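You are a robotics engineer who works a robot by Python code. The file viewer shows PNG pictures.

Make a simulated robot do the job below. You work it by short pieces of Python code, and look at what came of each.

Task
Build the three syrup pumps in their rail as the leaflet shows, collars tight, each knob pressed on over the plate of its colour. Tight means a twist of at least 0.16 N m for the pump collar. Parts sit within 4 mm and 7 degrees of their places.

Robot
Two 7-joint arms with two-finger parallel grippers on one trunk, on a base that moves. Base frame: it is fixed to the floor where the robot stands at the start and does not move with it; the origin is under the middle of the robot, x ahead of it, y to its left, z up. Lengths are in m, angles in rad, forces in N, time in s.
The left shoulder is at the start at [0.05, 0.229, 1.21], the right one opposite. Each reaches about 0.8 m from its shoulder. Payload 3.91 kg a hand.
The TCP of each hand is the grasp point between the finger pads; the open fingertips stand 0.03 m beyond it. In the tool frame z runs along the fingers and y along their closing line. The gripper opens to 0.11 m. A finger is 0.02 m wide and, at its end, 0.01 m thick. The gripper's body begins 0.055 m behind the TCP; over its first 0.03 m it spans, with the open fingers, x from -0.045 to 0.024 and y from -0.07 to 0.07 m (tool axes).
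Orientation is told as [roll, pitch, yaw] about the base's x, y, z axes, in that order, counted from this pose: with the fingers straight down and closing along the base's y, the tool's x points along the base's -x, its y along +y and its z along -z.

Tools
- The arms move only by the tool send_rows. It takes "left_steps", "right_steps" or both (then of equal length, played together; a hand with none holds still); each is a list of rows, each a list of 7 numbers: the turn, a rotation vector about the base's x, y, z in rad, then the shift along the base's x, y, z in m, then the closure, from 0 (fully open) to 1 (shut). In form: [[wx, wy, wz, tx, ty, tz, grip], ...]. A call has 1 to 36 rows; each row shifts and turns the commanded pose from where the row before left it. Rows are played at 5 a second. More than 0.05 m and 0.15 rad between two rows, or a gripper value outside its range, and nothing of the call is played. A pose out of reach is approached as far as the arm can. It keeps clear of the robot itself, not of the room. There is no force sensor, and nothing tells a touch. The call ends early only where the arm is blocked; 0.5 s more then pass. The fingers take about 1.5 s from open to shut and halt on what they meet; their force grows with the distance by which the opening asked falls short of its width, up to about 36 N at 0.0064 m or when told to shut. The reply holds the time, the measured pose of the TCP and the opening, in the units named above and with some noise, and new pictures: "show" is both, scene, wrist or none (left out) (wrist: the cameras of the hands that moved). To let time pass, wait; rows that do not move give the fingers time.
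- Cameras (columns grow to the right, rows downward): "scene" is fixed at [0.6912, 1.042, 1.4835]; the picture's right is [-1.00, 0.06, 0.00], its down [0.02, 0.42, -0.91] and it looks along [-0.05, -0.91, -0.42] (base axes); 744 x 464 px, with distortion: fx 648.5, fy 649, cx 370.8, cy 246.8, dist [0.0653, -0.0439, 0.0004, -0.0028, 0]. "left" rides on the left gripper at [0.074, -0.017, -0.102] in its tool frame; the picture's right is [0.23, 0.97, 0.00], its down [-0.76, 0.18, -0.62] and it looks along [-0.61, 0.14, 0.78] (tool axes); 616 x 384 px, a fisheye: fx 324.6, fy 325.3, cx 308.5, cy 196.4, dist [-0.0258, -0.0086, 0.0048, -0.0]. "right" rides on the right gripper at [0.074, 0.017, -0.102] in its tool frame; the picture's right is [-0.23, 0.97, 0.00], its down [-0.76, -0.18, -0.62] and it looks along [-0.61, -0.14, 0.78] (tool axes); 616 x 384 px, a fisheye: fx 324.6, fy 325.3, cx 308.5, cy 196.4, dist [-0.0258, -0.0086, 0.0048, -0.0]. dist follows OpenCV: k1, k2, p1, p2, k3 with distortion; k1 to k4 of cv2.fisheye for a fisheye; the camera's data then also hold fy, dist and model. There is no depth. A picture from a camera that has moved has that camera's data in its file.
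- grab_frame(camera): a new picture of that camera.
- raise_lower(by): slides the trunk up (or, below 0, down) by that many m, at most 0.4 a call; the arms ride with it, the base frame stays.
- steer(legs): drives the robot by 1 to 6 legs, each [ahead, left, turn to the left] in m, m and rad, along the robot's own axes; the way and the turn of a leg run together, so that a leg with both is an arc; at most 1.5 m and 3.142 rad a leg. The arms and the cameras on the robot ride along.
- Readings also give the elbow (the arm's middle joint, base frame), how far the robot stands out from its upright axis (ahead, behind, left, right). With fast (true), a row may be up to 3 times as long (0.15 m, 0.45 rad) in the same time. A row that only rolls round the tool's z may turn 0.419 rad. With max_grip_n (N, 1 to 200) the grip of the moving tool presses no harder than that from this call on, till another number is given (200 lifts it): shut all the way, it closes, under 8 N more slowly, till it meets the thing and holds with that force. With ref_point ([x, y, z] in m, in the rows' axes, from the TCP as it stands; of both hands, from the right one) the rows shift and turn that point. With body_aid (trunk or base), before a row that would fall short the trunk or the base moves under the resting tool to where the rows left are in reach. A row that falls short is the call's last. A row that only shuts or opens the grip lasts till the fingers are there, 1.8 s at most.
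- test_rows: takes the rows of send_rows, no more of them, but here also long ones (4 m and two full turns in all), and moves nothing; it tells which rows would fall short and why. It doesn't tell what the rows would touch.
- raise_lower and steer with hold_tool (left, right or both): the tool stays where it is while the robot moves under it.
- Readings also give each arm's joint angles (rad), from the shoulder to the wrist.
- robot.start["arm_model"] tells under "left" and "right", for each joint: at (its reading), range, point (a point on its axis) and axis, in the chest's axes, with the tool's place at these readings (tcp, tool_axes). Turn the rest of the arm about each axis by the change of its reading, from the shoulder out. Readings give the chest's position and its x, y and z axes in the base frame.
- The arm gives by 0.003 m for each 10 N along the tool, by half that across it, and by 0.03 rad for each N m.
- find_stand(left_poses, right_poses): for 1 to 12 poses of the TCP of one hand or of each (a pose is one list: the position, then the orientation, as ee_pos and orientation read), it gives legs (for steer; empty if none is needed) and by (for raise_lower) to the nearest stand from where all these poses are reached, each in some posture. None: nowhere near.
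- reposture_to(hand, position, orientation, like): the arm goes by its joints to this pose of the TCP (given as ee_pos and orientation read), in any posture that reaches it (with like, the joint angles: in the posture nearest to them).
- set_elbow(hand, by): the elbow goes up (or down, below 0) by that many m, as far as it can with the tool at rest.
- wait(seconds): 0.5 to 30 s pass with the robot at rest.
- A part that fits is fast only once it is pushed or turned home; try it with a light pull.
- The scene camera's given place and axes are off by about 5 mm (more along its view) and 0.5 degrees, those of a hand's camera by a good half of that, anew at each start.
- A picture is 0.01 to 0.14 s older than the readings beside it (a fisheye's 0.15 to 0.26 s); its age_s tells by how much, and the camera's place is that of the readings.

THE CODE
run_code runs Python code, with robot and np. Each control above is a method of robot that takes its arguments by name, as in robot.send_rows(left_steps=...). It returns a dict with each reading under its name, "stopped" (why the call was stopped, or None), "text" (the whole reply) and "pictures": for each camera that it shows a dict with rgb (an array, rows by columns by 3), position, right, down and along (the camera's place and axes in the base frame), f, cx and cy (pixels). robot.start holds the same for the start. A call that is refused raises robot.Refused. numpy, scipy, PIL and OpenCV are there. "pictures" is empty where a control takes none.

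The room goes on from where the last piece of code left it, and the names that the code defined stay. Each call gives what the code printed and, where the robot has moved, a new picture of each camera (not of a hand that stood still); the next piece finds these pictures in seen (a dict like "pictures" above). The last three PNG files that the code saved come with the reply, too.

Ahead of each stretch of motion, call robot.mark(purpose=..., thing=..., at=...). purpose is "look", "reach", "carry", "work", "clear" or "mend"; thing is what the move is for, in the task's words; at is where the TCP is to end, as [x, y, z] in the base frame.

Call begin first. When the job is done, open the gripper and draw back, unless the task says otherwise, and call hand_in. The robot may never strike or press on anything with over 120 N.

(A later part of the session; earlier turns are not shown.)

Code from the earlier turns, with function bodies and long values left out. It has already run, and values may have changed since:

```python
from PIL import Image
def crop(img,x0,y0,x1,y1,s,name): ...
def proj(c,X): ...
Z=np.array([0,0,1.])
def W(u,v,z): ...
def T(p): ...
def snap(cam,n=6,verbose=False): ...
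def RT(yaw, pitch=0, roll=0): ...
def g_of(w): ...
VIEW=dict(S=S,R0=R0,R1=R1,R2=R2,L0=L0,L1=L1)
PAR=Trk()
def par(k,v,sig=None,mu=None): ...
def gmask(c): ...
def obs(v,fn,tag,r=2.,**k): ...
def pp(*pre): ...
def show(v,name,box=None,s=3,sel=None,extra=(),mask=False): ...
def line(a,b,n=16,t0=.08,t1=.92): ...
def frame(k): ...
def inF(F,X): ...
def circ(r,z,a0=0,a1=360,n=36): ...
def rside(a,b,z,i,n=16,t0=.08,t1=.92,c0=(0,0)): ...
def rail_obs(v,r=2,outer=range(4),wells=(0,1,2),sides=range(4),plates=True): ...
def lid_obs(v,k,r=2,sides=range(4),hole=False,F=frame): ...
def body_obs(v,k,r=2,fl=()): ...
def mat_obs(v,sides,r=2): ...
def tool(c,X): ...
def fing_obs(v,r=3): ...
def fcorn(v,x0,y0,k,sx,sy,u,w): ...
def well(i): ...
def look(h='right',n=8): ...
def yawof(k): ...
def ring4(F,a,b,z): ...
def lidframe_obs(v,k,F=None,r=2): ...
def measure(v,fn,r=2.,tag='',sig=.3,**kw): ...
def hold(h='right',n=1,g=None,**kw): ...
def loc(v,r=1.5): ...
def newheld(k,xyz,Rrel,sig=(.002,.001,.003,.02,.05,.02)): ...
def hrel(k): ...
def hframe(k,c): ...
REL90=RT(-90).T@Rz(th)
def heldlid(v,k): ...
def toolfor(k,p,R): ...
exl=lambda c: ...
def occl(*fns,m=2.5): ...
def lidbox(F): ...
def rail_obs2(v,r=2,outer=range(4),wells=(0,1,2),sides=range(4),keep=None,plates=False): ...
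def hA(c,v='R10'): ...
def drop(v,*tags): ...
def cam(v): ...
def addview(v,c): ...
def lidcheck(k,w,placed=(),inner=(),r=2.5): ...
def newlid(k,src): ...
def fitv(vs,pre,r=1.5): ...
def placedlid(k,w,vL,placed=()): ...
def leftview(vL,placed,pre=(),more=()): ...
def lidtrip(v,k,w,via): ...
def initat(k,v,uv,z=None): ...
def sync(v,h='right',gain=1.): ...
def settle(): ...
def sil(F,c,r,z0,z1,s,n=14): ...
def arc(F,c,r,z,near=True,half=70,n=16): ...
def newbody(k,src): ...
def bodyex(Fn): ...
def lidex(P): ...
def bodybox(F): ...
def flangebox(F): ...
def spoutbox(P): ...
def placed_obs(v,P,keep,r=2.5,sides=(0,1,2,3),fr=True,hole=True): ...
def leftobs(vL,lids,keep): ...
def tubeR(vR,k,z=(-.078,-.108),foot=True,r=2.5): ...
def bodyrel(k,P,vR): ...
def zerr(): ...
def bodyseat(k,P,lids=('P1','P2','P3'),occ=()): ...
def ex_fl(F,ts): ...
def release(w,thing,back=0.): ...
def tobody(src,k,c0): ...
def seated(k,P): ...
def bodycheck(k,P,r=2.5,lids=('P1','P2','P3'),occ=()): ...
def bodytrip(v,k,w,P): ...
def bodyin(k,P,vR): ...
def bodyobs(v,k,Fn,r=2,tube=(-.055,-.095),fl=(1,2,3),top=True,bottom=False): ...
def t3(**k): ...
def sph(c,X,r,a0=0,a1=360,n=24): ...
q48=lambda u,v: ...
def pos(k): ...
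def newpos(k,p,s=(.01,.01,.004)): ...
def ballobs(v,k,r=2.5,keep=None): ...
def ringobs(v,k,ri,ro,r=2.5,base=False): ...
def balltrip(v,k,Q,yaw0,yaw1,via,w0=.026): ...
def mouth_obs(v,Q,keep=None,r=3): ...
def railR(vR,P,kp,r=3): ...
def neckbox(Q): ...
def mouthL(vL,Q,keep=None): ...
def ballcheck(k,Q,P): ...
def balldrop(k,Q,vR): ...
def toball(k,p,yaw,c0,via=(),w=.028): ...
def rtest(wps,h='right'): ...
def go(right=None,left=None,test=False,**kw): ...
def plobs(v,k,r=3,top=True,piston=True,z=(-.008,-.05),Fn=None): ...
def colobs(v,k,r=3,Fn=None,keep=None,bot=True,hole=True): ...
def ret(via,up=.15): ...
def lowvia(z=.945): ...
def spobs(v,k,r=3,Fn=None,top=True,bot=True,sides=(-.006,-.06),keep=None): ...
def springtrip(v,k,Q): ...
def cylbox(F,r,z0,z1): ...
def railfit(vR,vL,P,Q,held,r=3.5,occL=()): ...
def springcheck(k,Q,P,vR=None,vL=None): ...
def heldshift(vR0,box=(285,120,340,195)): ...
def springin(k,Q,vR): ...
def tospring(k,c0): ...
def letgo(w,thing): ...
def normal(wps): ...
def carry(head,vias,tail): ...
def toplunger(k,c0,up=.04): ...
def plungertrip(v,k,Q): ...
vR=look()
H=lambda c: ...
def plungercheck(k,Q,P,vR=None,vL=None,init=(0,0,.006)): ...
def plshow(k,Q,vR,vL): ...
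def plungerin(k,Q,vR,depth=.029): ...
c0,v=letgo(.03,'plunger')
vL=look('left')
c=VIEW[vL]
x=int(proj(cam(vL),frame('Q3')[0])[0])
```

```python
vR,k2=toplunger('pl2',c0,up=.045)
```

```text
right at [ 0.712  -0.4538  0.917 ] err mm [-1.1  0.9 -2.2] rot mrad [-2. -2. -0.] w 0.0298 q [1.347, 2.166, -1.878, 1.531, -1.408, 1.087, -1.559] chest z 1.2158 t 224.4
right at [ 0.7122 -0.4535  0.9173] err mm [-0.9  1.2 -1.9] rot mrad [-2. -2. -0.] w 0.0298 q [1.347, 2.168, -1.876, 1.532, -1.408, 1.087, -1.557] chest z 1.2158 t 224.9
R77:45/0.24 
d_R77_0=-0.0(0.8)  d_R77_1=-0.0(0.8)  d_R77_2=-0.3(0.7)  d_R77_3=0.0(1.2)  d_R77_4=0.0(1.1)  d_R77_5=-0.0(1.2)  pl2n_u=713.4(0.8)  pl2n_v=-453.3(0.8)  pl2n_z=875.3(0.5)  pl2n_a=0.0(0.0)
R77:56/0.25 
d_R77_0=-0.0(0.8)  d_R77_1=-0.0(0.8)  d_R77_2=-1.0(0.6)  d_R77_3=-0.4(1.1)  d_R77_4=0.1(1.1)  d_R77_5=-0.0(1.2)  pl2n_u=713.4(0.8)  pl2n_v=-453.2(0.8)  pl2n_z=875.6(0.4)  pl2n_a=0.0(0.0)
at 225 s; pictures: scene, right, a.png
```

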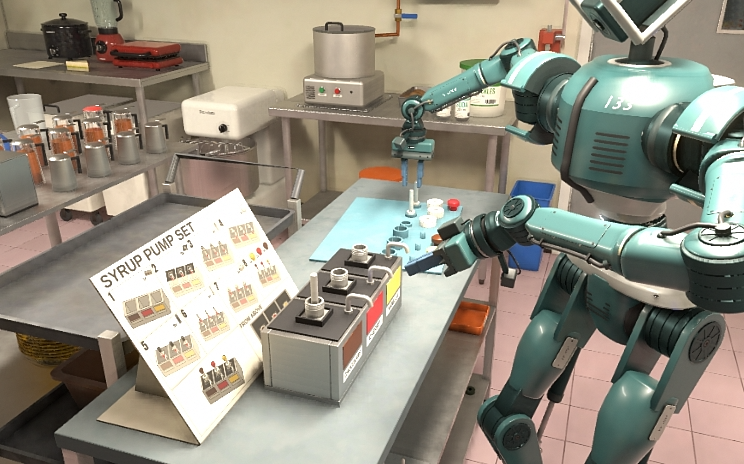

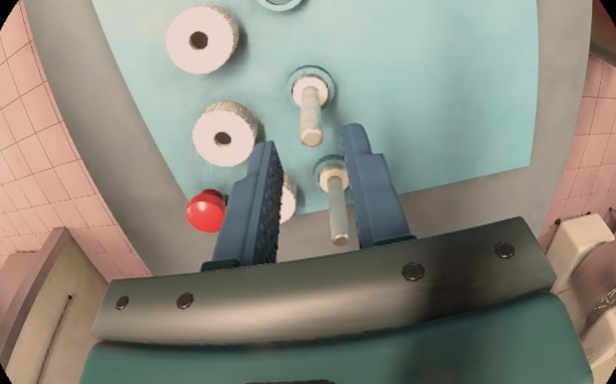

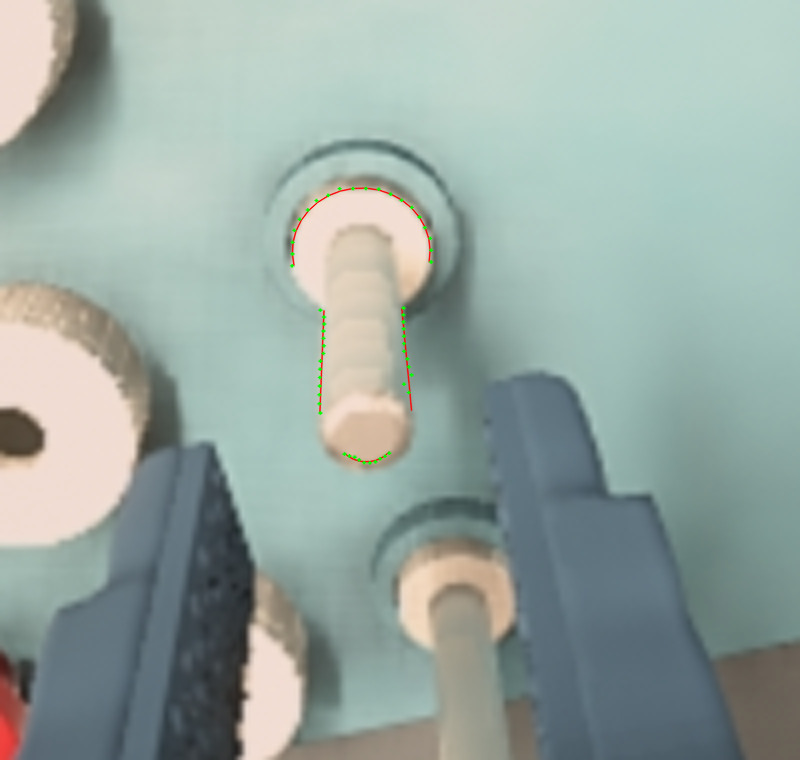

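```python
plungertrip(vR,k2,'Q2')
vR,vL=plungercheck('pB','Q2','P2',init=(-.001,0,.0065))
```

```text
right at [ 0.7135 -0.4547  0.8814] err mm [ 0.1 -1.5 -0.2] rot mrad [-2. -2. -0.] w 0.0223 q [1.377, 2.108, -2.002, 1.48, -1.391, 0.988, -1.567] chest z 1.2158 t 226.5
right at [ 0.7134 -0.4546  0.8813] err mm [-0.  -1.4 -0.3] rot mrad [-2. -0. -0.] w 0.011 q [1.377, 2.108, -2.002, 1.48, -1.391, 0.988, -1.567] chest z 1.2158 t 227.7
path 0
right at [0.6556 0.2289 1.0448] err mm [-0.1 -0.4  1.5] rot mrad [3. 0. 2.] w 0.011 q [1.454, 0.545, -1.316, 1.456, -1.695, 1.749, 0.091] chest z 1.2101 t 232.8
right at [0.6555 0.2288 1.0448] err mm [-0.1 -0.5  1.5] rot mrad [3. 0. 2.] w 0.011 q [1.454, 0.546, -1.314, 1.457, -1.695, 1.749, 0.091] chest z 1.2101 t 233.3
L79:270/0.24 R78:168/0.19 
P2_u=655.3(0.1)  P2_v=229.0(0.1)  Q2_u=655.6(0.2)  Q2_v=229.5(0.1)  d_R78_0=0.3(0.2)  d_R78_1=0.2(0.2)  d_R78_2=1.9(0.2)  d_R78_3=-1.0(1.1)  d_R78_4=0.2(1.2)  d_R78_5=0.1(0.9)  d_L79_0=-0.4(0.2)  d_L79_1=0.5(0.2)  d_L79_2=0.3(0.2)  d_L79_3=-0.6(0.7)  d_L79_4=0.3(1.0)  d_L79_5=0.1(0.9)  pB_x=0.0(0.5)  pB_y=-0.1(0.4)  pB_z=6.4(0.6)  pB_a=2.1(5.7)  pB_b=-1.4(10.0)  pB_c=0.0(0.0)
foot rel mouth [-0.2777 -0.5112 13.9255] top [-0.1114 -0.6208 93.9252]
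at 233 s; pictures: scene, right, a.png, b.png
```

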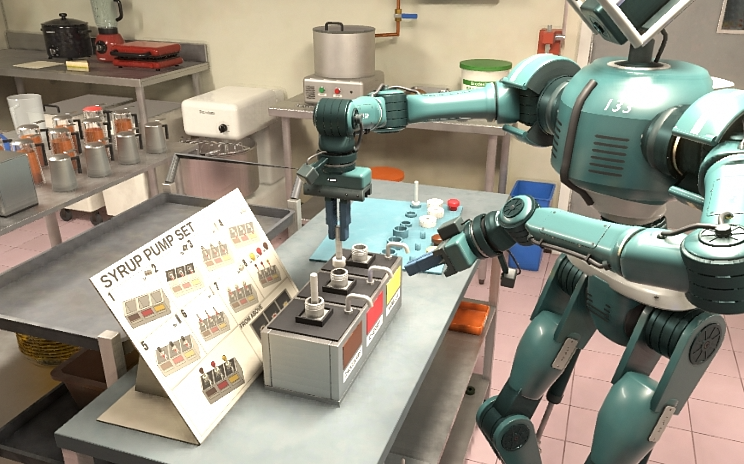

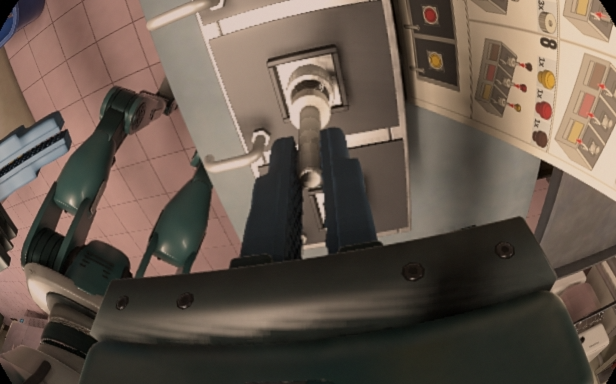

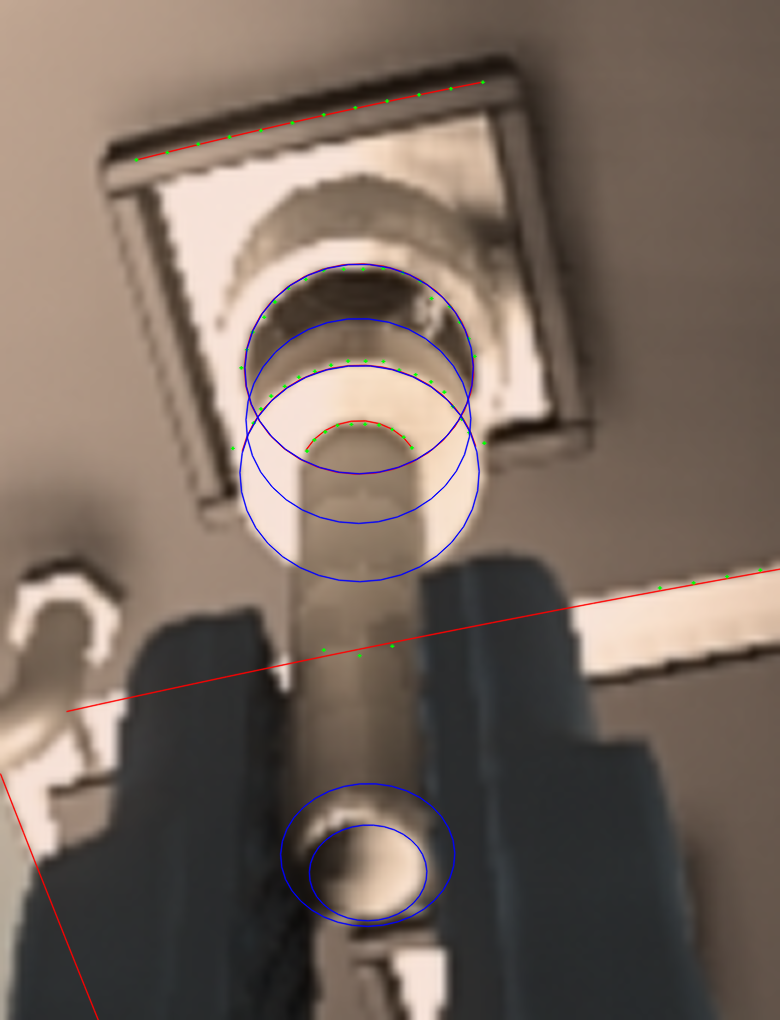

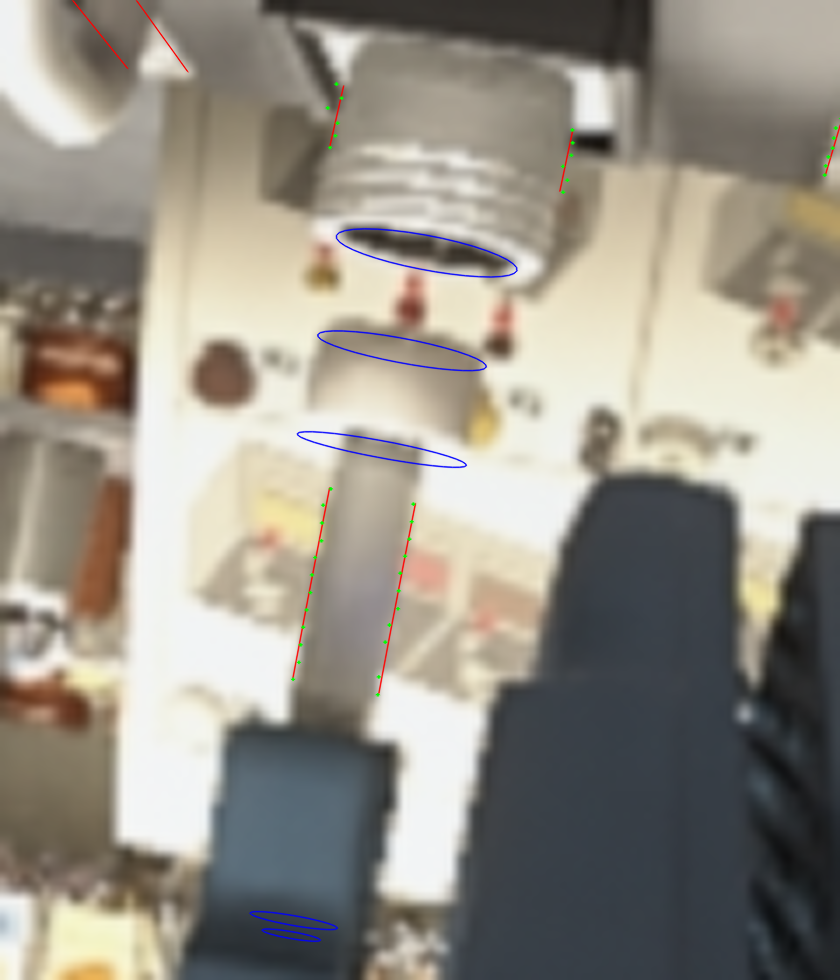

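```python
plungerin('pB','Q2',vR)
sh=heldshift(vR,(298,150,324,192)); assert max(map(abs,sh[0]))<=1
c0,v=letgo(.03,'plunger')
```

```text
right at [0.6553 0.2304 1.0224] err mm [-0.6  0.8 -1.3] rot mrad [ 3.  2. -6.] w 0.011 q [1.419, 0.545, -1.332, 1.452, -1.721, 1.71, 0.096] chest z 1.2101 t 235.0
shift in grip ((0, 0), 0.97) zerr -0.0012901283297070965
right at [0.6555 0.229  1.0038] err mm [-0.4 -0.7  0.1] rot mrad [ 4.  2. -6.] w 0.011 q [1.388, 0.548, -1.346, 1.454, -1.742, 1.676, 0.091] chest z 1.2101 t 236.2
right at [0.6554 0.2291 1.0038] err mm [-0.4 -0.6  0.1] rot mrad [ 3.  2. -6.] w 0.011 q [1.389, 0.548, -1.346, 1.452, -1.742, 1.677, 0.091] chest z 1.2101 t 236.7
shift in grip ((0, 0), 0.96)
right at [0.6551 0.2293 1.0014] err mm [-0.7 -0.4 -2.3] rot mrad [ 3.  2. -6.] w 0.0298 q [1.386, 0.548, -1.347, 1.454, -1.744, 1.674, 0.093] chest z 1.2101 t 237.5
at 238 s; pictures: scene, right, a.png, b.png, c.png
```

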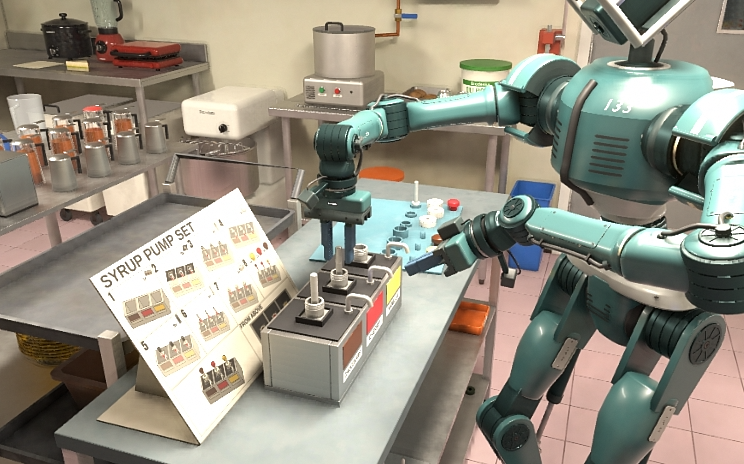

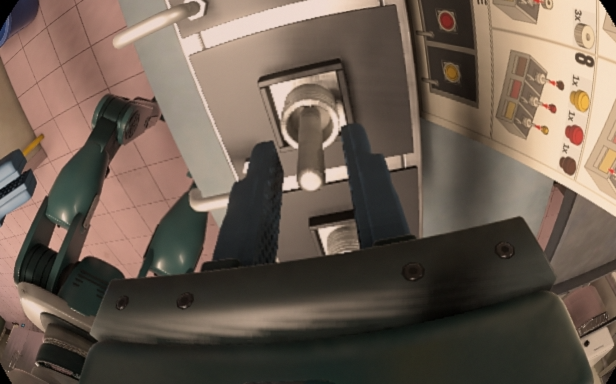

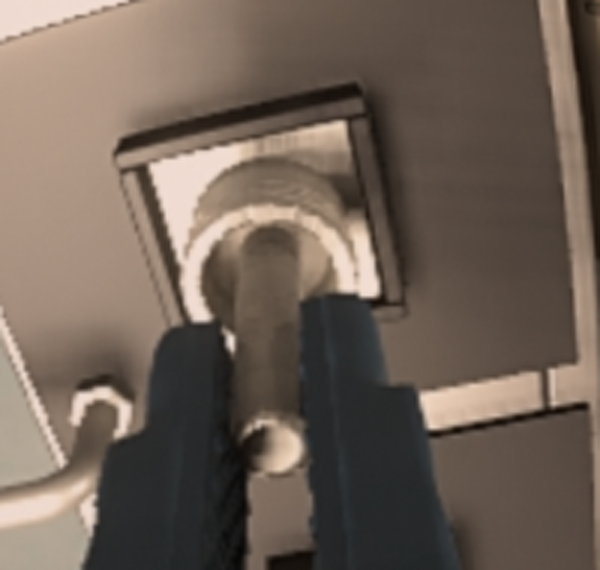

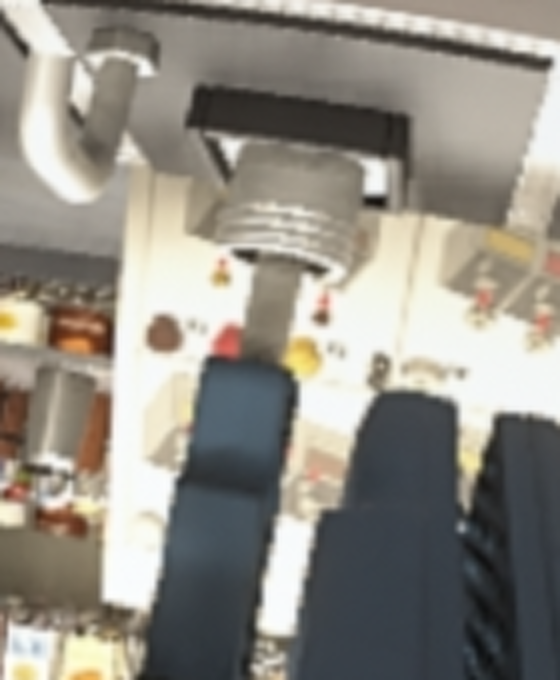

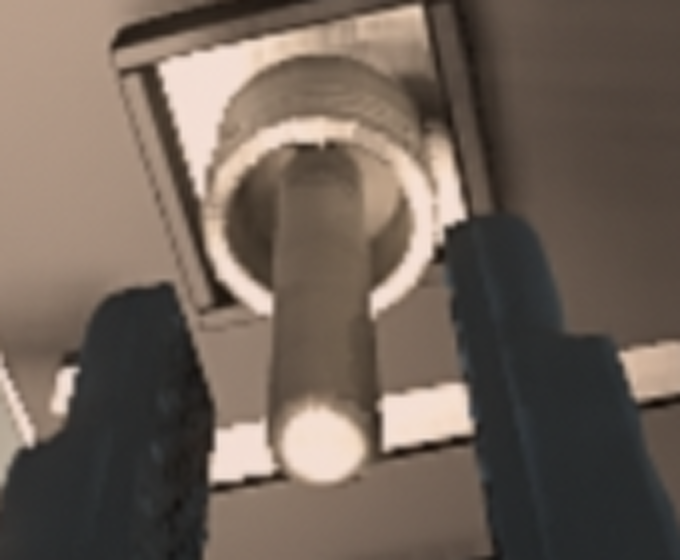

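```python
vR,k2=toplunger('pl3',c0,up=.045)
```

```text
right at [ 0.7205 -0.5303  0.9178] err mm [-0.6 -0.7 -2.6] rot mrad [-2. -1. -4.] w 0.0298 q [1.459, 2.124, -1.957, 1.206, -1.328, 1.145, -1.838] chest z 1.2181 t 242.8
right at [ 0.7203 -0.5302  0.9182] err mm [-0.7 -0.5 -2.2] rot mrad [-3. -2. -4.] w 0.0298 q [1.457, 2.124, -1.955, 1.21, -1.328, 1.145, -1.836] chest z 1.2181 t 243.3
R81:43/0.25 
d_R81_0=0.0(0.8)  d_R81_1=-0.0(0.8)  d_R81_2=-0.3(0.7)  d_R81_3=0.3(1.2)  d_R81_4=0.4(1.2)  d_R81_5=-0.0(1.2)  pl3n_u=720.4(0.8)  pl3n_v=-529.5(0.8)  pl3n_z=876.5(0.5)  pl3n_a=0.0(0.0)
R81:56/0.18 
d_R81_0=0.0(0.8)  d_R81_1=-0.0(0.8)  d_R81_2=-1.2(0.6)  d_R81_3=-0.2(1.1)  d_R81_4=0.3(1.1)  d_R81_5=-0.0(1.2)  pl3n_u=720.5(0.8)  pl3n_v=-529.3(0.8)  pl3n_z=876.8(0.4)  pl3n_a=0.0(0.0)
at 243 s; pictures: scene, right, a.png
```

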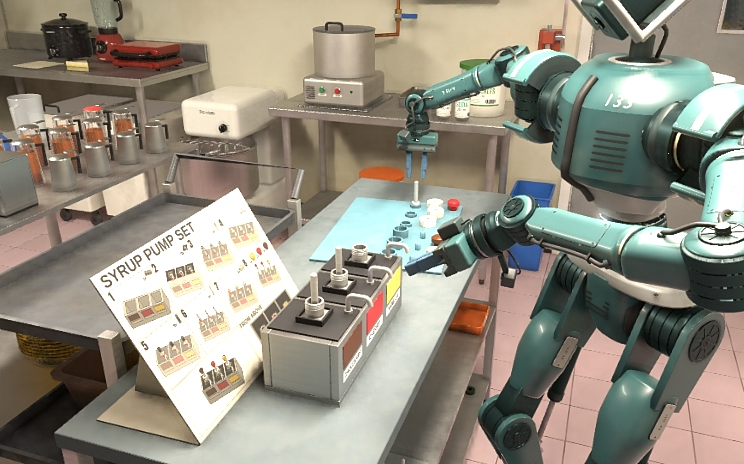

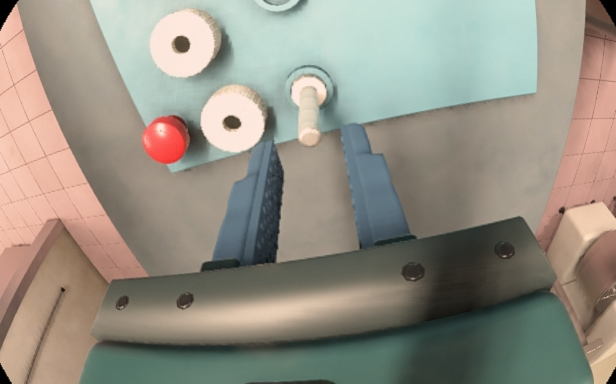

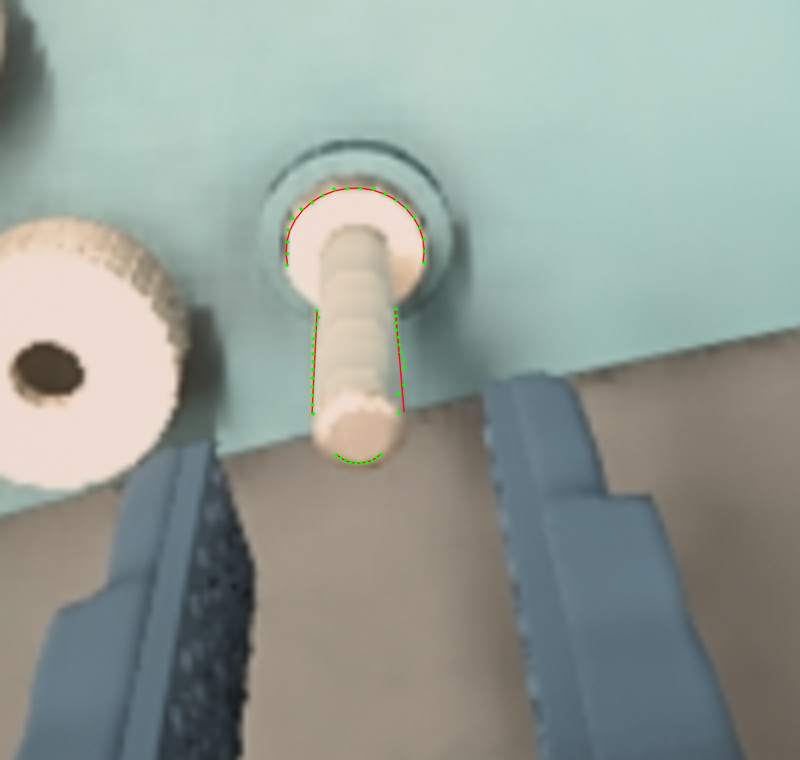

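```python
plungertrip(vR,k2,'Q1')
vR,vL=plungercheck('pC','Q1','P1',init=(-.0005,0,.0065))
```

```text
right at [ 0.7199 -0.5289  0.8847] err mm [-0.6  0.5  1.9] rot mrad [-1. -0.  1.] w 0.0223 q [1.518, 2.084, -2.094, 1.164, -1.299, 1.063, -1.859] chest z 1.2181 t 244.7
right at [ 0.7199 -0.5289  0.8846] err mm [-0.6  0.5  1.8] rot mrad [-1. -0.  1.] w 0.0108 q [1.518, 2.084, -2.094, 1.164, -1.299, 1.063, -1.859] chest z 1.2181 t 245.8
path 0
right at [0.6582 0.1113 1.0445] err mm [-0.3 -1.4  1.1] rot mrad [-1.  4.  5.] w 0.0108 q [1.356, 0.915, -1.258, 1.855, -1.655, 1.742, 0.115] chest z 1.2214 t 250.7
right at [0.658  0.1112 1.0445] err mm [-0.5 -1.5  1.1] rot mrad [-1.  4.  7.] w 0.0108 q [1.354, 0.915, -1.258, 1.855, -1.655, 1.742, 0.115] chest z 1.2214 t 251.2
L83:270/0.23 R82:158/0.22 
P1_u=658.0(0.1)  P1_v=112.4(0.2)  Q1_u=658.7(0.2)  Q1_v=112.5(0.2)  d_R82_0=0.6(0.2)  d_R82_1=1.4(0.2)  d_R82_2=1.7(0.2)  d_R82_3=-0.4(1.1)  d_R82_4=0.1(1.2)  d_R82_5=-0.0(1.0)  d_L83_0=-0.4(0.2)  d_L83_1=0.5(0.2)  d_L83_2=0.3(0.2)  d_L83_3=-0.7(0.7)  d_L83_4=0.5(1.0)  d_L83_5=0.2(0.8)  pC_x=-1.5(0.7)  pC_y=-0.1(0.4)  pC_z=7.2(0.7)  pC_a=-0.0(5.6)  pC_b=14.4(12.3)  pC_c=0.0(0.0)
foot rel mouth [-0.2731  0.2105 11.717 ] top [ 0.0416 -0.8207 91.7098]
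at 251 s; pictures: scene, right, a.png, b.png
```

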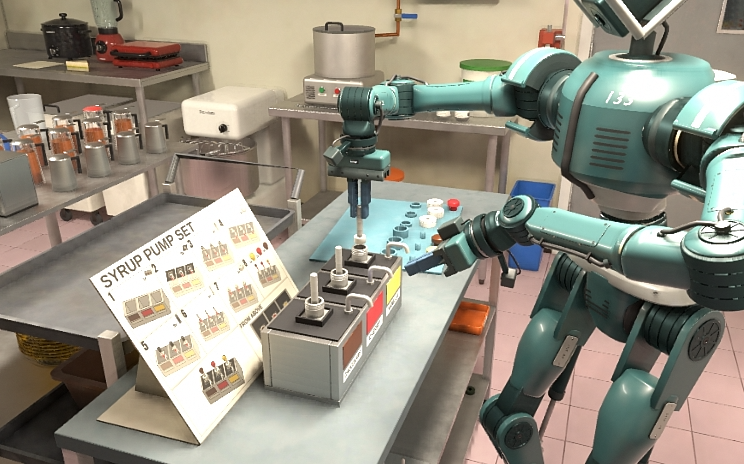

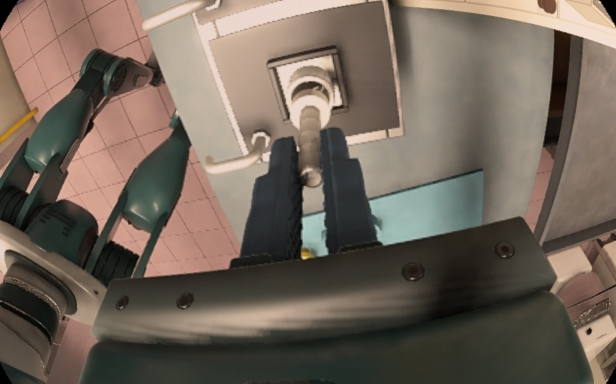

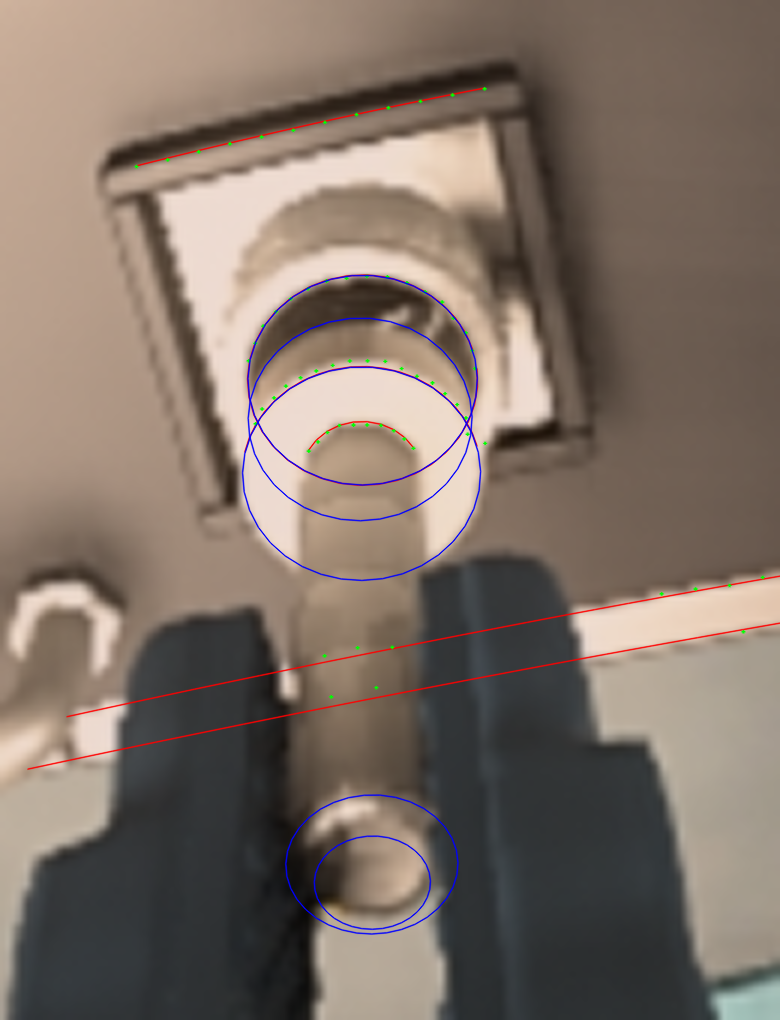

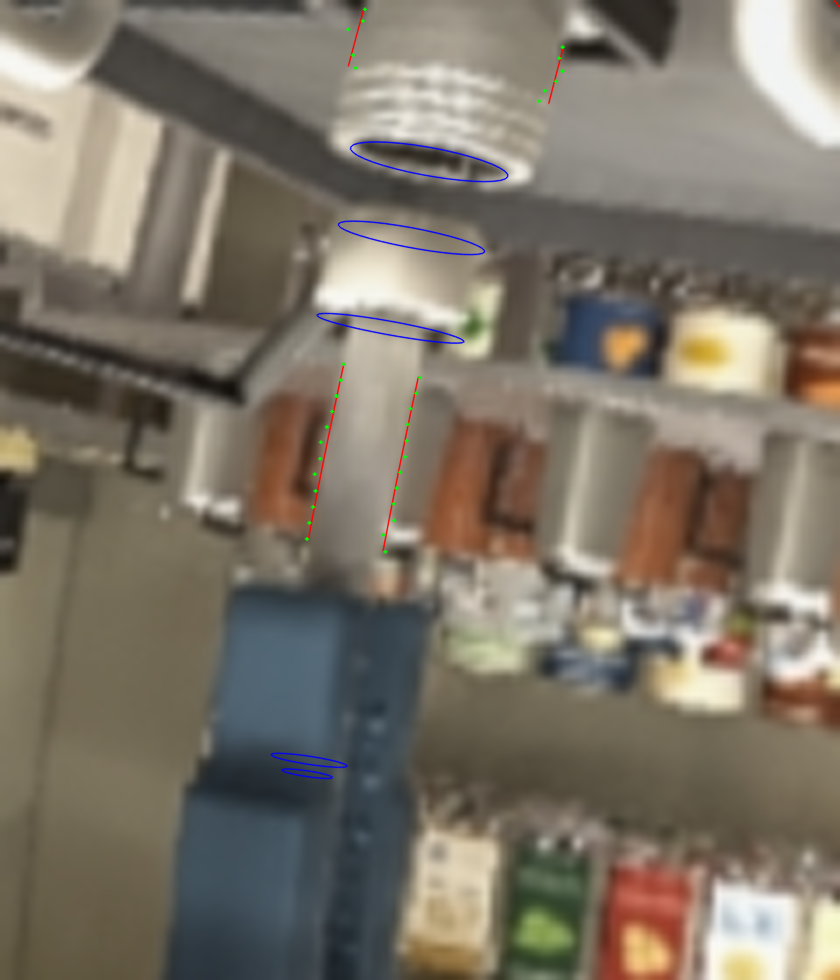

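```python
par('pC_z',.0087,.0003); fitv([vR,vL],['pC_','Q1_u','Q1_v']); plshow('pC','Q1',vR,vL)
plungerin('pC','Q1',vR)
sh=heldshift(vR,(298,150,324,192)); assert max(map(abs,sh[0]))<=1
c0,v=letgo(.03,'plunger')
```

```text
L83:269/0.23 R82:157/0.23 
Q1_u=658.6(0.1)  Q1_v=112.5(0.1)  d_R82_0=0.6(0.2)  d_R82_1=1.4(0.2)  d_R82_2=1.8(0.2)  d_R82_3=-0.5(1.1)  d_R82_4=0.2(1.1)  d_R82_5=-0.0(1.0)  d_L83_0=-0.4(0.2)  d_L83_1=0.6(0.2)  d_L83_2=0.3(0.2)  d_L83_3=-0.7(0.7)  d_L83_4=0.4(1.0)  d_L83_5=0.1(0.8)  pC_x=-0.9(0.6)  pC_y=-0.1(0.4)  pC_z=8.6(0.3)  pC_a=1.2(5.6)  pC_b=0.7(10.6)  pC_c=-0.0(0.0)
foot rel mouth [-0.3672 -0.3315 10.3789] top [ 0.045  -0.2528 90.3778]
right at [0.6585 0.1129 1.0245] err mm [-0.4 -0.5 -1.5] rot mrad [-0. -5. -7.] w 0.0108 q [1.321, 0.918, -1.276, 1.859, -1.695, 1.702, 0.122] chest z 1.2214 t 252.7
shift in grip ((0, 0), 0.99) zerr -0.0015293011249677413
right at [0.6594 0.1132 1.0044] err mm [ 0.5 -0.3 -1.6] rot mrad [-0. -5. -7.] w 0.0108 q [1.286, 0.92, -1.292, 1.857, -1.728, 1.665, 0.119] chest z 1.2214 t 253.9
right at [0.6594 0.1132 1.0044] err mm [ 0.5 -0.3 -1.6] rot mrad [-0. -5. -7.] w 0.0108 q [1.286, 0.92, -1.292, 1.857, -1.726, 1.665, 0.119] chest z 1.2214 t 254.4
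shift in grip ((0, 0), 0.99)
right at [0.6586 0.1135 1.0037] err mm [-0.3  0.1 -2.3] rot mrad [-0. -5. -7.] w 0.03 q [1.285, 0.92, -1.293, 1.857, -1.728, 1.663, 0.119] chest z 1.2214 t 255.2
at 256 s; pictures: scene, right, a.png, b.png, c.png
```

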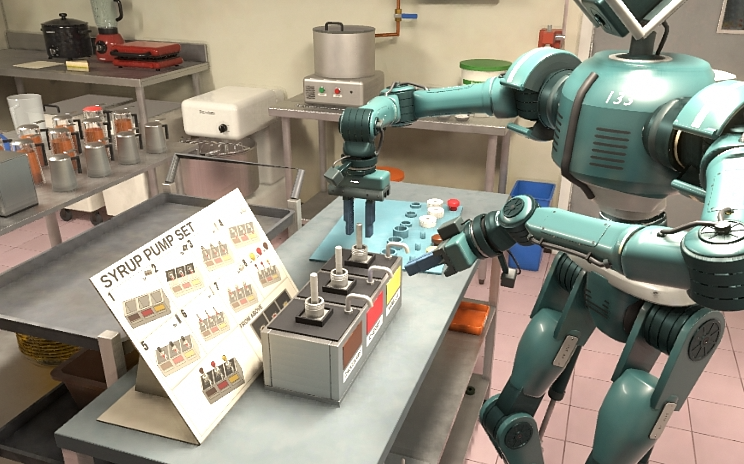

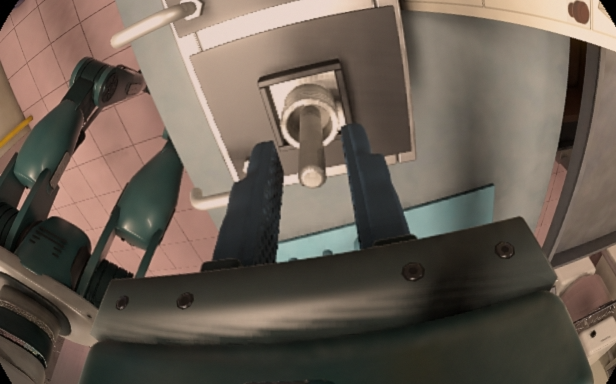

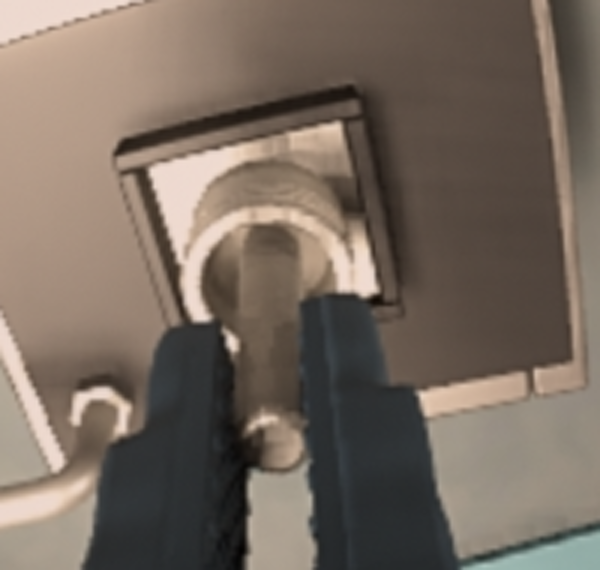

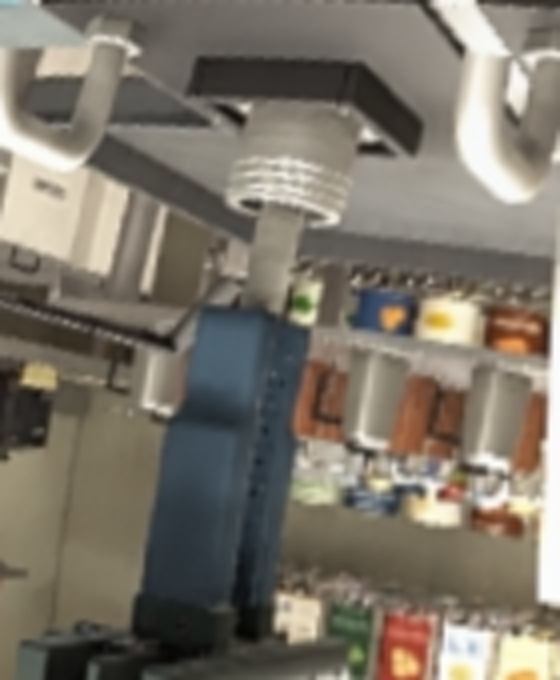

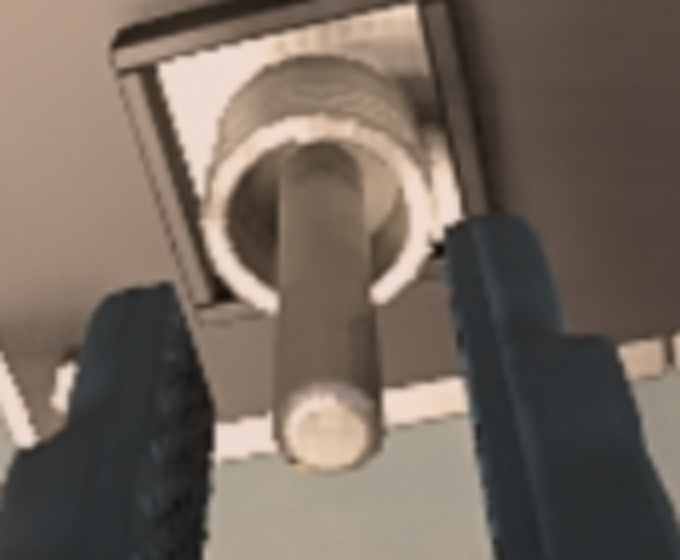

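```python
print(v,[k for k in VIEW][-14:])
vL=look('left'); Image.fromarray(VIEW[vL]['rgb'][20:230,120:440]).resize((1280,840),Image.BICUBIC).save('b.png')
```

```text
R84 ['R71', 'R72', 'R73', 'L74', 'R75', 'L76', 'R77', 'R78', 'L79', 'R80', 'R81', 'R82', 'L83', 'R84']
at 256 s; pictures: b.png
```

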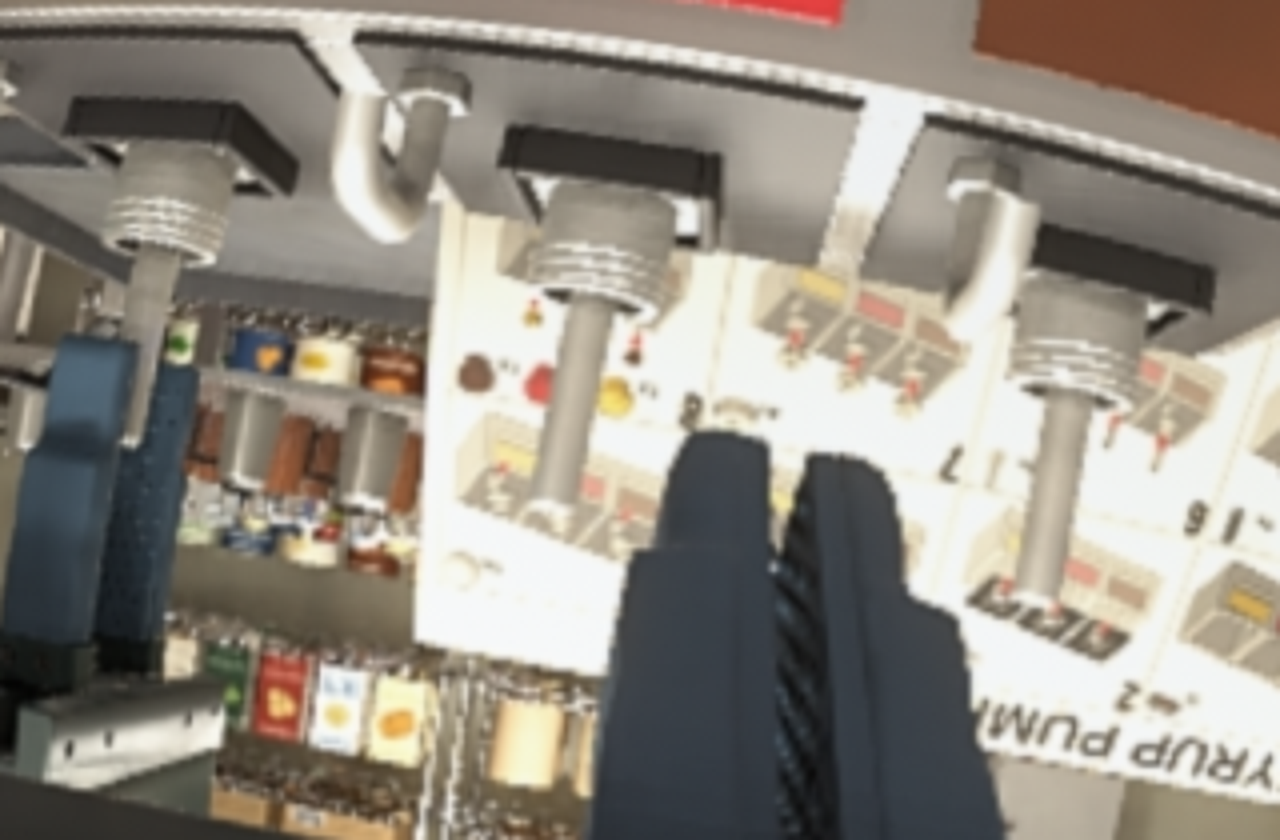

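```python
def stemF(i):
    top=W(PAR[f'St{i}_u'],PAR[f'St{i}_v'],PAR[f'St{i}_z']); ft=frame(f'Q{i}')[0]+W(PAR[f'St{i}_fu'],PAR[f'St{i}_fv'],-.023)
    z=(top-ft)/np.linalg.norm(top-ft); x=np.cross(W(0,1,0),z); x/=np.linalg.norm(x); return top,np.c_[x,np.cross(z,x),z]
def stembox(i): return cylbox(stemF(i),.0065,0,-.052)
for i,vv in((3,'R75'),(2,'R80'),(1,'R84')):
    Q=f'Q{i}';P=f'P{i}'; q=T(frame(Q)[0])
    par(f'St{i}_u',q[0]-.0005,.003);par(f'St{i}_v',q[1],.003);par(f'St{i}_z',q[2]+.05,.003);par(f'St{i}_fu',0,.0005);par(f'St{i}_fv',0,.0005)
    kp=railfit(vv,vL,P,Q,lambda c,i=i:stembox(i))
    mouth_obs(vv,Q,occl(lambda c,i=i:stembox(i),m=1.5),3); mouthL(vL,Q)
    for sg in(1,-1):
        if i!=1 or 1: obs(vL,lambda c,sg=sg,i=i:sil(stemF(i),c,PAR['PL_rs'],-.004 if i!=1 else -.03,-.044,sg,14),f'St{i}_s{sg}',3,minc=4,usemask=False)
        obs(vv,lambda c,sg=sg,i=i:sil(stemF(i),c,PAR['PL_rs'],-.003,-.035,sg,14),f'St{i}_s{sg}',3.5,minc=4)
    fitv([vv,vL],[f'St{i}_',Q+'_u',Q+'_v',P+'_u',P+'_v'])
    obs(vv,lambda c,i=i:arc(stemF(i),c,.0042,0,False,60,10),f'St{i}_top',3,minc=4,pol=1)
    fitv([vv,vL],[f'St{i}_',Q+'_u',Q+'_v',P+'_u',P+'_v'])
ims=[show(vv,None,(270,70,360,210),5,extra=[inF(stemF(i),circ(.006,-.002))]) for i,vv in((1,'R84'),(2,'R80'),(3,'R75'))]
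Image.fromarray(np.hstack(ims)).save('a.png'); show(vL,'b.png',(120,20,440,190),4,extra=[inF(stemF(i),circ(.004,0)) for i in(1,2,3)])
```

```text
L85:275/0.24 R75:165/0.18 
P3_u=654.8(0.1)  P3_v=345.1(0.1)  Q3_u=653.8(0.2)  Q3_v=345.0(0.1)  d_R75_0=-0.2(0.2)  d_R75_1=0.0(0.1)  d_R75_2=0.9(0.1)  d_R75_3=-0.1(1.1)  d_R75_4=0.4(1.2)  d_R75_5=-0.5(0.9)  d_L85_0=-0.4(0.2)  d_L85_1=0.5(0.2)  d_L85_2=0.2(0.2)  d_L85_3=-0.9(0.7)  d_L85_4=0.6(1.0)  d_L85_5=0.8(0.9)  St3_u=653.1(0.2)  St3_v=345.6(0.2)  St3_z=995.8(3.0)  St3_fu=-0.5(0.3)  St3_fv=0.2(0.3)
L85:274/0.24 R75:173/0.18 
P3_u=654.8(0.1)  P3_v=345.0(0.1)  Q3_u=653.8(0.1)  Q3_v=345.0(0.1)  d_R75_0=-0.2(0.2)  d_R75_1=0.0(0.1)  d_R75_2=0.9(0.1)  d_R75_3=0.0(1.1)  d_R75_4=0.3(1.2)  d_R75_5=-0.5(0.9)  d_L85_0=-0.4(0.2)  d_L85_1=0.5(0.2)  d_L85_2=0.2(0.2)  d_L85_3=-0.9(0.7)  d_L85_4=0.6(1.0)  d_L85_5=0.8(0.9)  St3_u=653.1(0.2)  St3_v=345.6(0.2)  St3_z=997.7(0.3)  St3_fu=-0.4(0.3)  St3_fv=0.1(0.3)
L85:312/0.21 R80:161/0.22 
P2_u=655.2(0.1)  P2_v=228.9(0.1)  Q2_u=655.6(0.2)  Q2_v=229.5(0.1)  d_R80_0=0.0(0.2)  d_R80_1=-0.1(0.2)  d_R80_2=1.4(0.1)  d_R80_3=-0.6(1.1)  d_R80_4=0.3(1.2)  d_R80_5=0.1(1.0)  d_L85_0=-0.5(0.2)  d_L85_1=0.6(0.2)  d_L85_2=0.3(0.2)  d_L85_3=-0.9(0.7)  d_L85_4=0.6(1.0)  d_L85_5=0.6(0.8)  St2_u=656.2(0.2)  St2_v=229.8(0.2)  St2_z=996.3(3.0)  St2_fu=0.0(0.3)  St2_fv=0.1(0.3)
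L85:313/0.21 R80:170/0.21 
P2_u=655.2(0.1)  P2_v=228.9(0.1)  Q2_u=655.6(0.2)  Q2_v=229.5(0.1)  d_R80_0=0.0(0.2)  d_R80_1=-0.1(0.2)  d_R80_2=1.4(0.1)  d_R80_3=-0.6(1.1)  d_R80_4=0.3(1.2)  d_R80_5=0.1(1.0)  d_L85_0=-0.5(0.2)  d_L85_1=0.6(0.2)  d_L85_2=0.3(0.2)  d_L85_3=-1.0(0.7)  d_L85_4=0.6(1.0)  d_L85_5=0.6(0.8)  St2_u=656.0(0.2)  St2_v=229.8(0.2)  St2_z=998.7(0.3)  St2_fu=0.3(0.3)  St2_fv=-0.0(0.3)
L85:353/0.23 R84:161/0.24 
P1_u=657.9(0.1)  P1_v=112.8(0.2)  Q1_u=658.4(0.2)  Q1_v=112.9(0.2)  d_R84_0=-0.1(0.2)  d_R84_1=0.9(0.2)  d_R84_2=1.9(0.1)  d_R84_3=0.3(1.1)  d_R84_4=-0.2(1.1)  d_R84_5=0.2(1.0)  d_L85_0=-0.4(0.2)  d_L85_1=0.5(0.2)  d_L85_2=0.2(0.2)  d_L85_3=-0.8(0.7)  d_L85_4=0.6(1.0)  d_L85_5=0.9(0.8)  St1_u=659.2(0.2)  St1_v=113.8(0.5)  St1_z=996.4(3.0)  St1_fu=0.7(0.3)  St1_fv=-0.4(0.4)
L85:352/0.22 R84:171/0.23 
P1_u=657.9(0.1)  P1_v=112.8(0.2)  Q1_u=658.4(0.2)  Q1_v=112.9(0.2)  d_R84_0=-0.1(0.2)  d_R84_1=0.9(0.2)  d_R84_2=1.9(0.1)  d_R84_3=0.3(1.1)  d_R84_4=-0.1(1.1)  d_R84_5=0.3(1.0)  d_L85_0=-0.4(0.2)  d_L85_1=0.5(0.2)  d_L85_2=0.2(0.2)  d_L85_3=-0.8(0.7)  d_L85_4=0.6(1.0)  d_L85_5=0.9(0.8)  St1_u=659.2(0.2)  St1_v=113.7(0.4)  St1_z=998.3(0.6)  St1_fu=0.7(0.2)  St1_fv=-0.3(0.4)
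at 256 s; pictures: a.png, b.png
```

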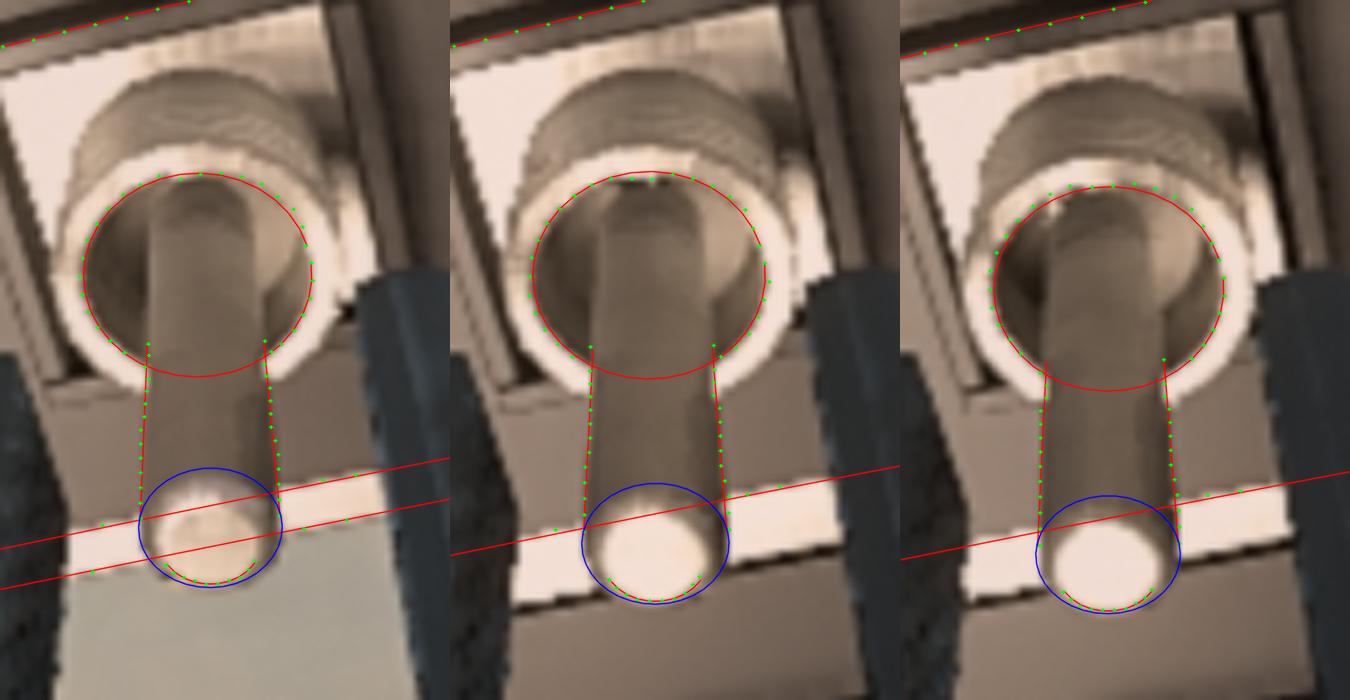

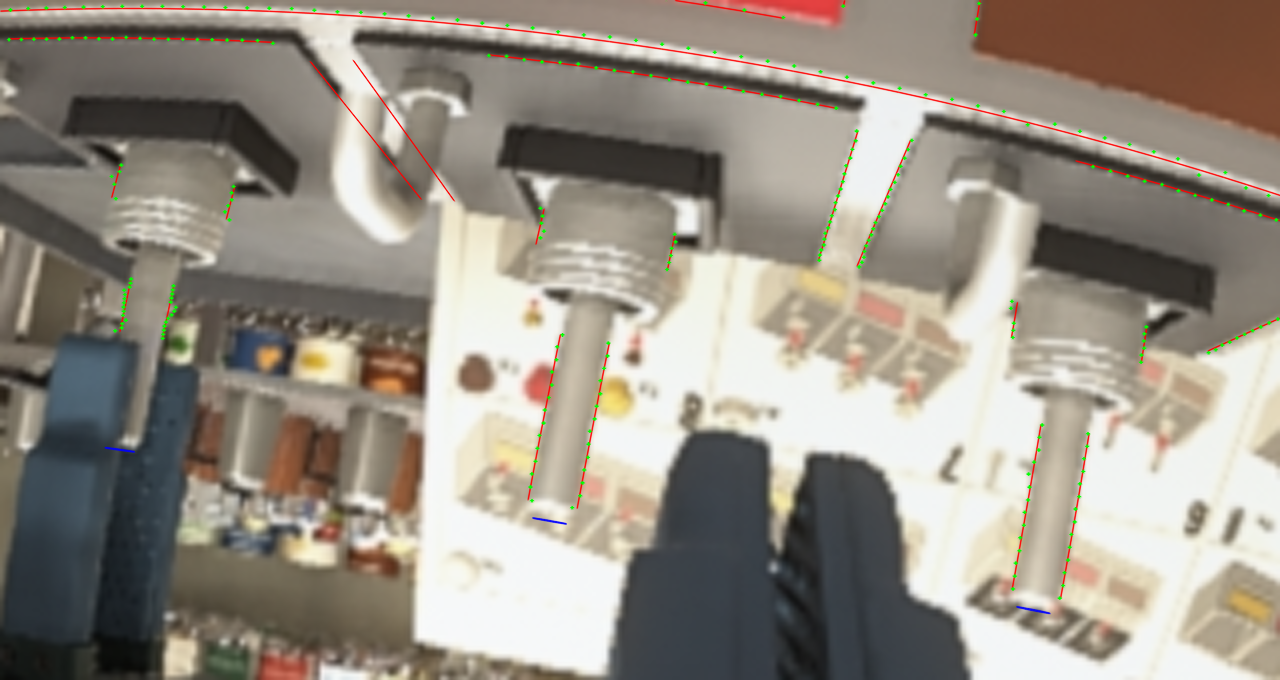

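```python
def tocollar(k,c0,yaw,up=.045,pre=()):
    p=pos(k); robot.mark(purpose='reach',thing='collar',at=list(p+Z*.014))
    wp=list(pre) or [(c0+Z*up,None,None,.025,.02)]
    go(right=wp+[(W(.66,-.10,1.0),None,g_of(.06),.045,.05),(p+Z*.10,RT(yaw),None,.045,.03),(p+Z*.047,None,None,.02)]); settle()
    vR=look(); k2=k+'n'; newpos(k2,T(p),(.005,.005,.0005))
    colobs(vR,k2,6,bot=False,hole=False); fitv([vR],[k2+'_'],2.5); colobs(vR,k2,2); fitv([vR],[k2+'_'])
    show(vR,'a.png',(200,20,420,220),4); return vR,k2
vR,k2=tocollar('col1',c0,-40)
```

```text
right at [ 0.6492 -0.4019  0.8598] err mm [-0.3 -0.4 -2.2] rot mrad [ 6. -0. -6.] w 0.0595 q [1.185, 2.169, -2.035, 1.812, -1.504, 0.759, -2.105] chest z 1.2138 t 259.5
right at [ 0.6491 -0.402   0.8599] err mm [-0.4 -0.4 -2.1] rot mrad [ 5.  1. -6.] w 0.0595 q [1.185, 2.171, -2.035, 1.812, -1.504, 0.759, -2.103] chest z 1.2137 t 260.0
R86:45/0.23 
d_R86_0=-0.0(0.8)  d_R86_1=-0.0(0.8)  d_R86_2=-1.0(0.5)  d_R86_3=0.1(1.2)  d_R86_4=0.0(1.2)  d_R86_5=0.0(1.2)  col1n_u=649.9(0.8)  col1n_v=-400.9(0.8)  col1n_z=815.4(0.4)  col1n_a=-0.0(0.0)
R86:80/0.29 
d_R86_0=-0.0(0.8)  d_R86_1=0.0(0.8)  d_R86_2=-0.4(0.5)  d_R86_3=0.3(1.2)  d_R86_4=0.1(1.2)  d_R86_5=0.0(1.2)  col1n_u=650.2(0.8)  col1n_v=-401.4(0.8)  col1n_z=815.2(0.4)  col1n_a=-0.0(0.0)
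at 260 s; pictures: scene, right, a.png
```

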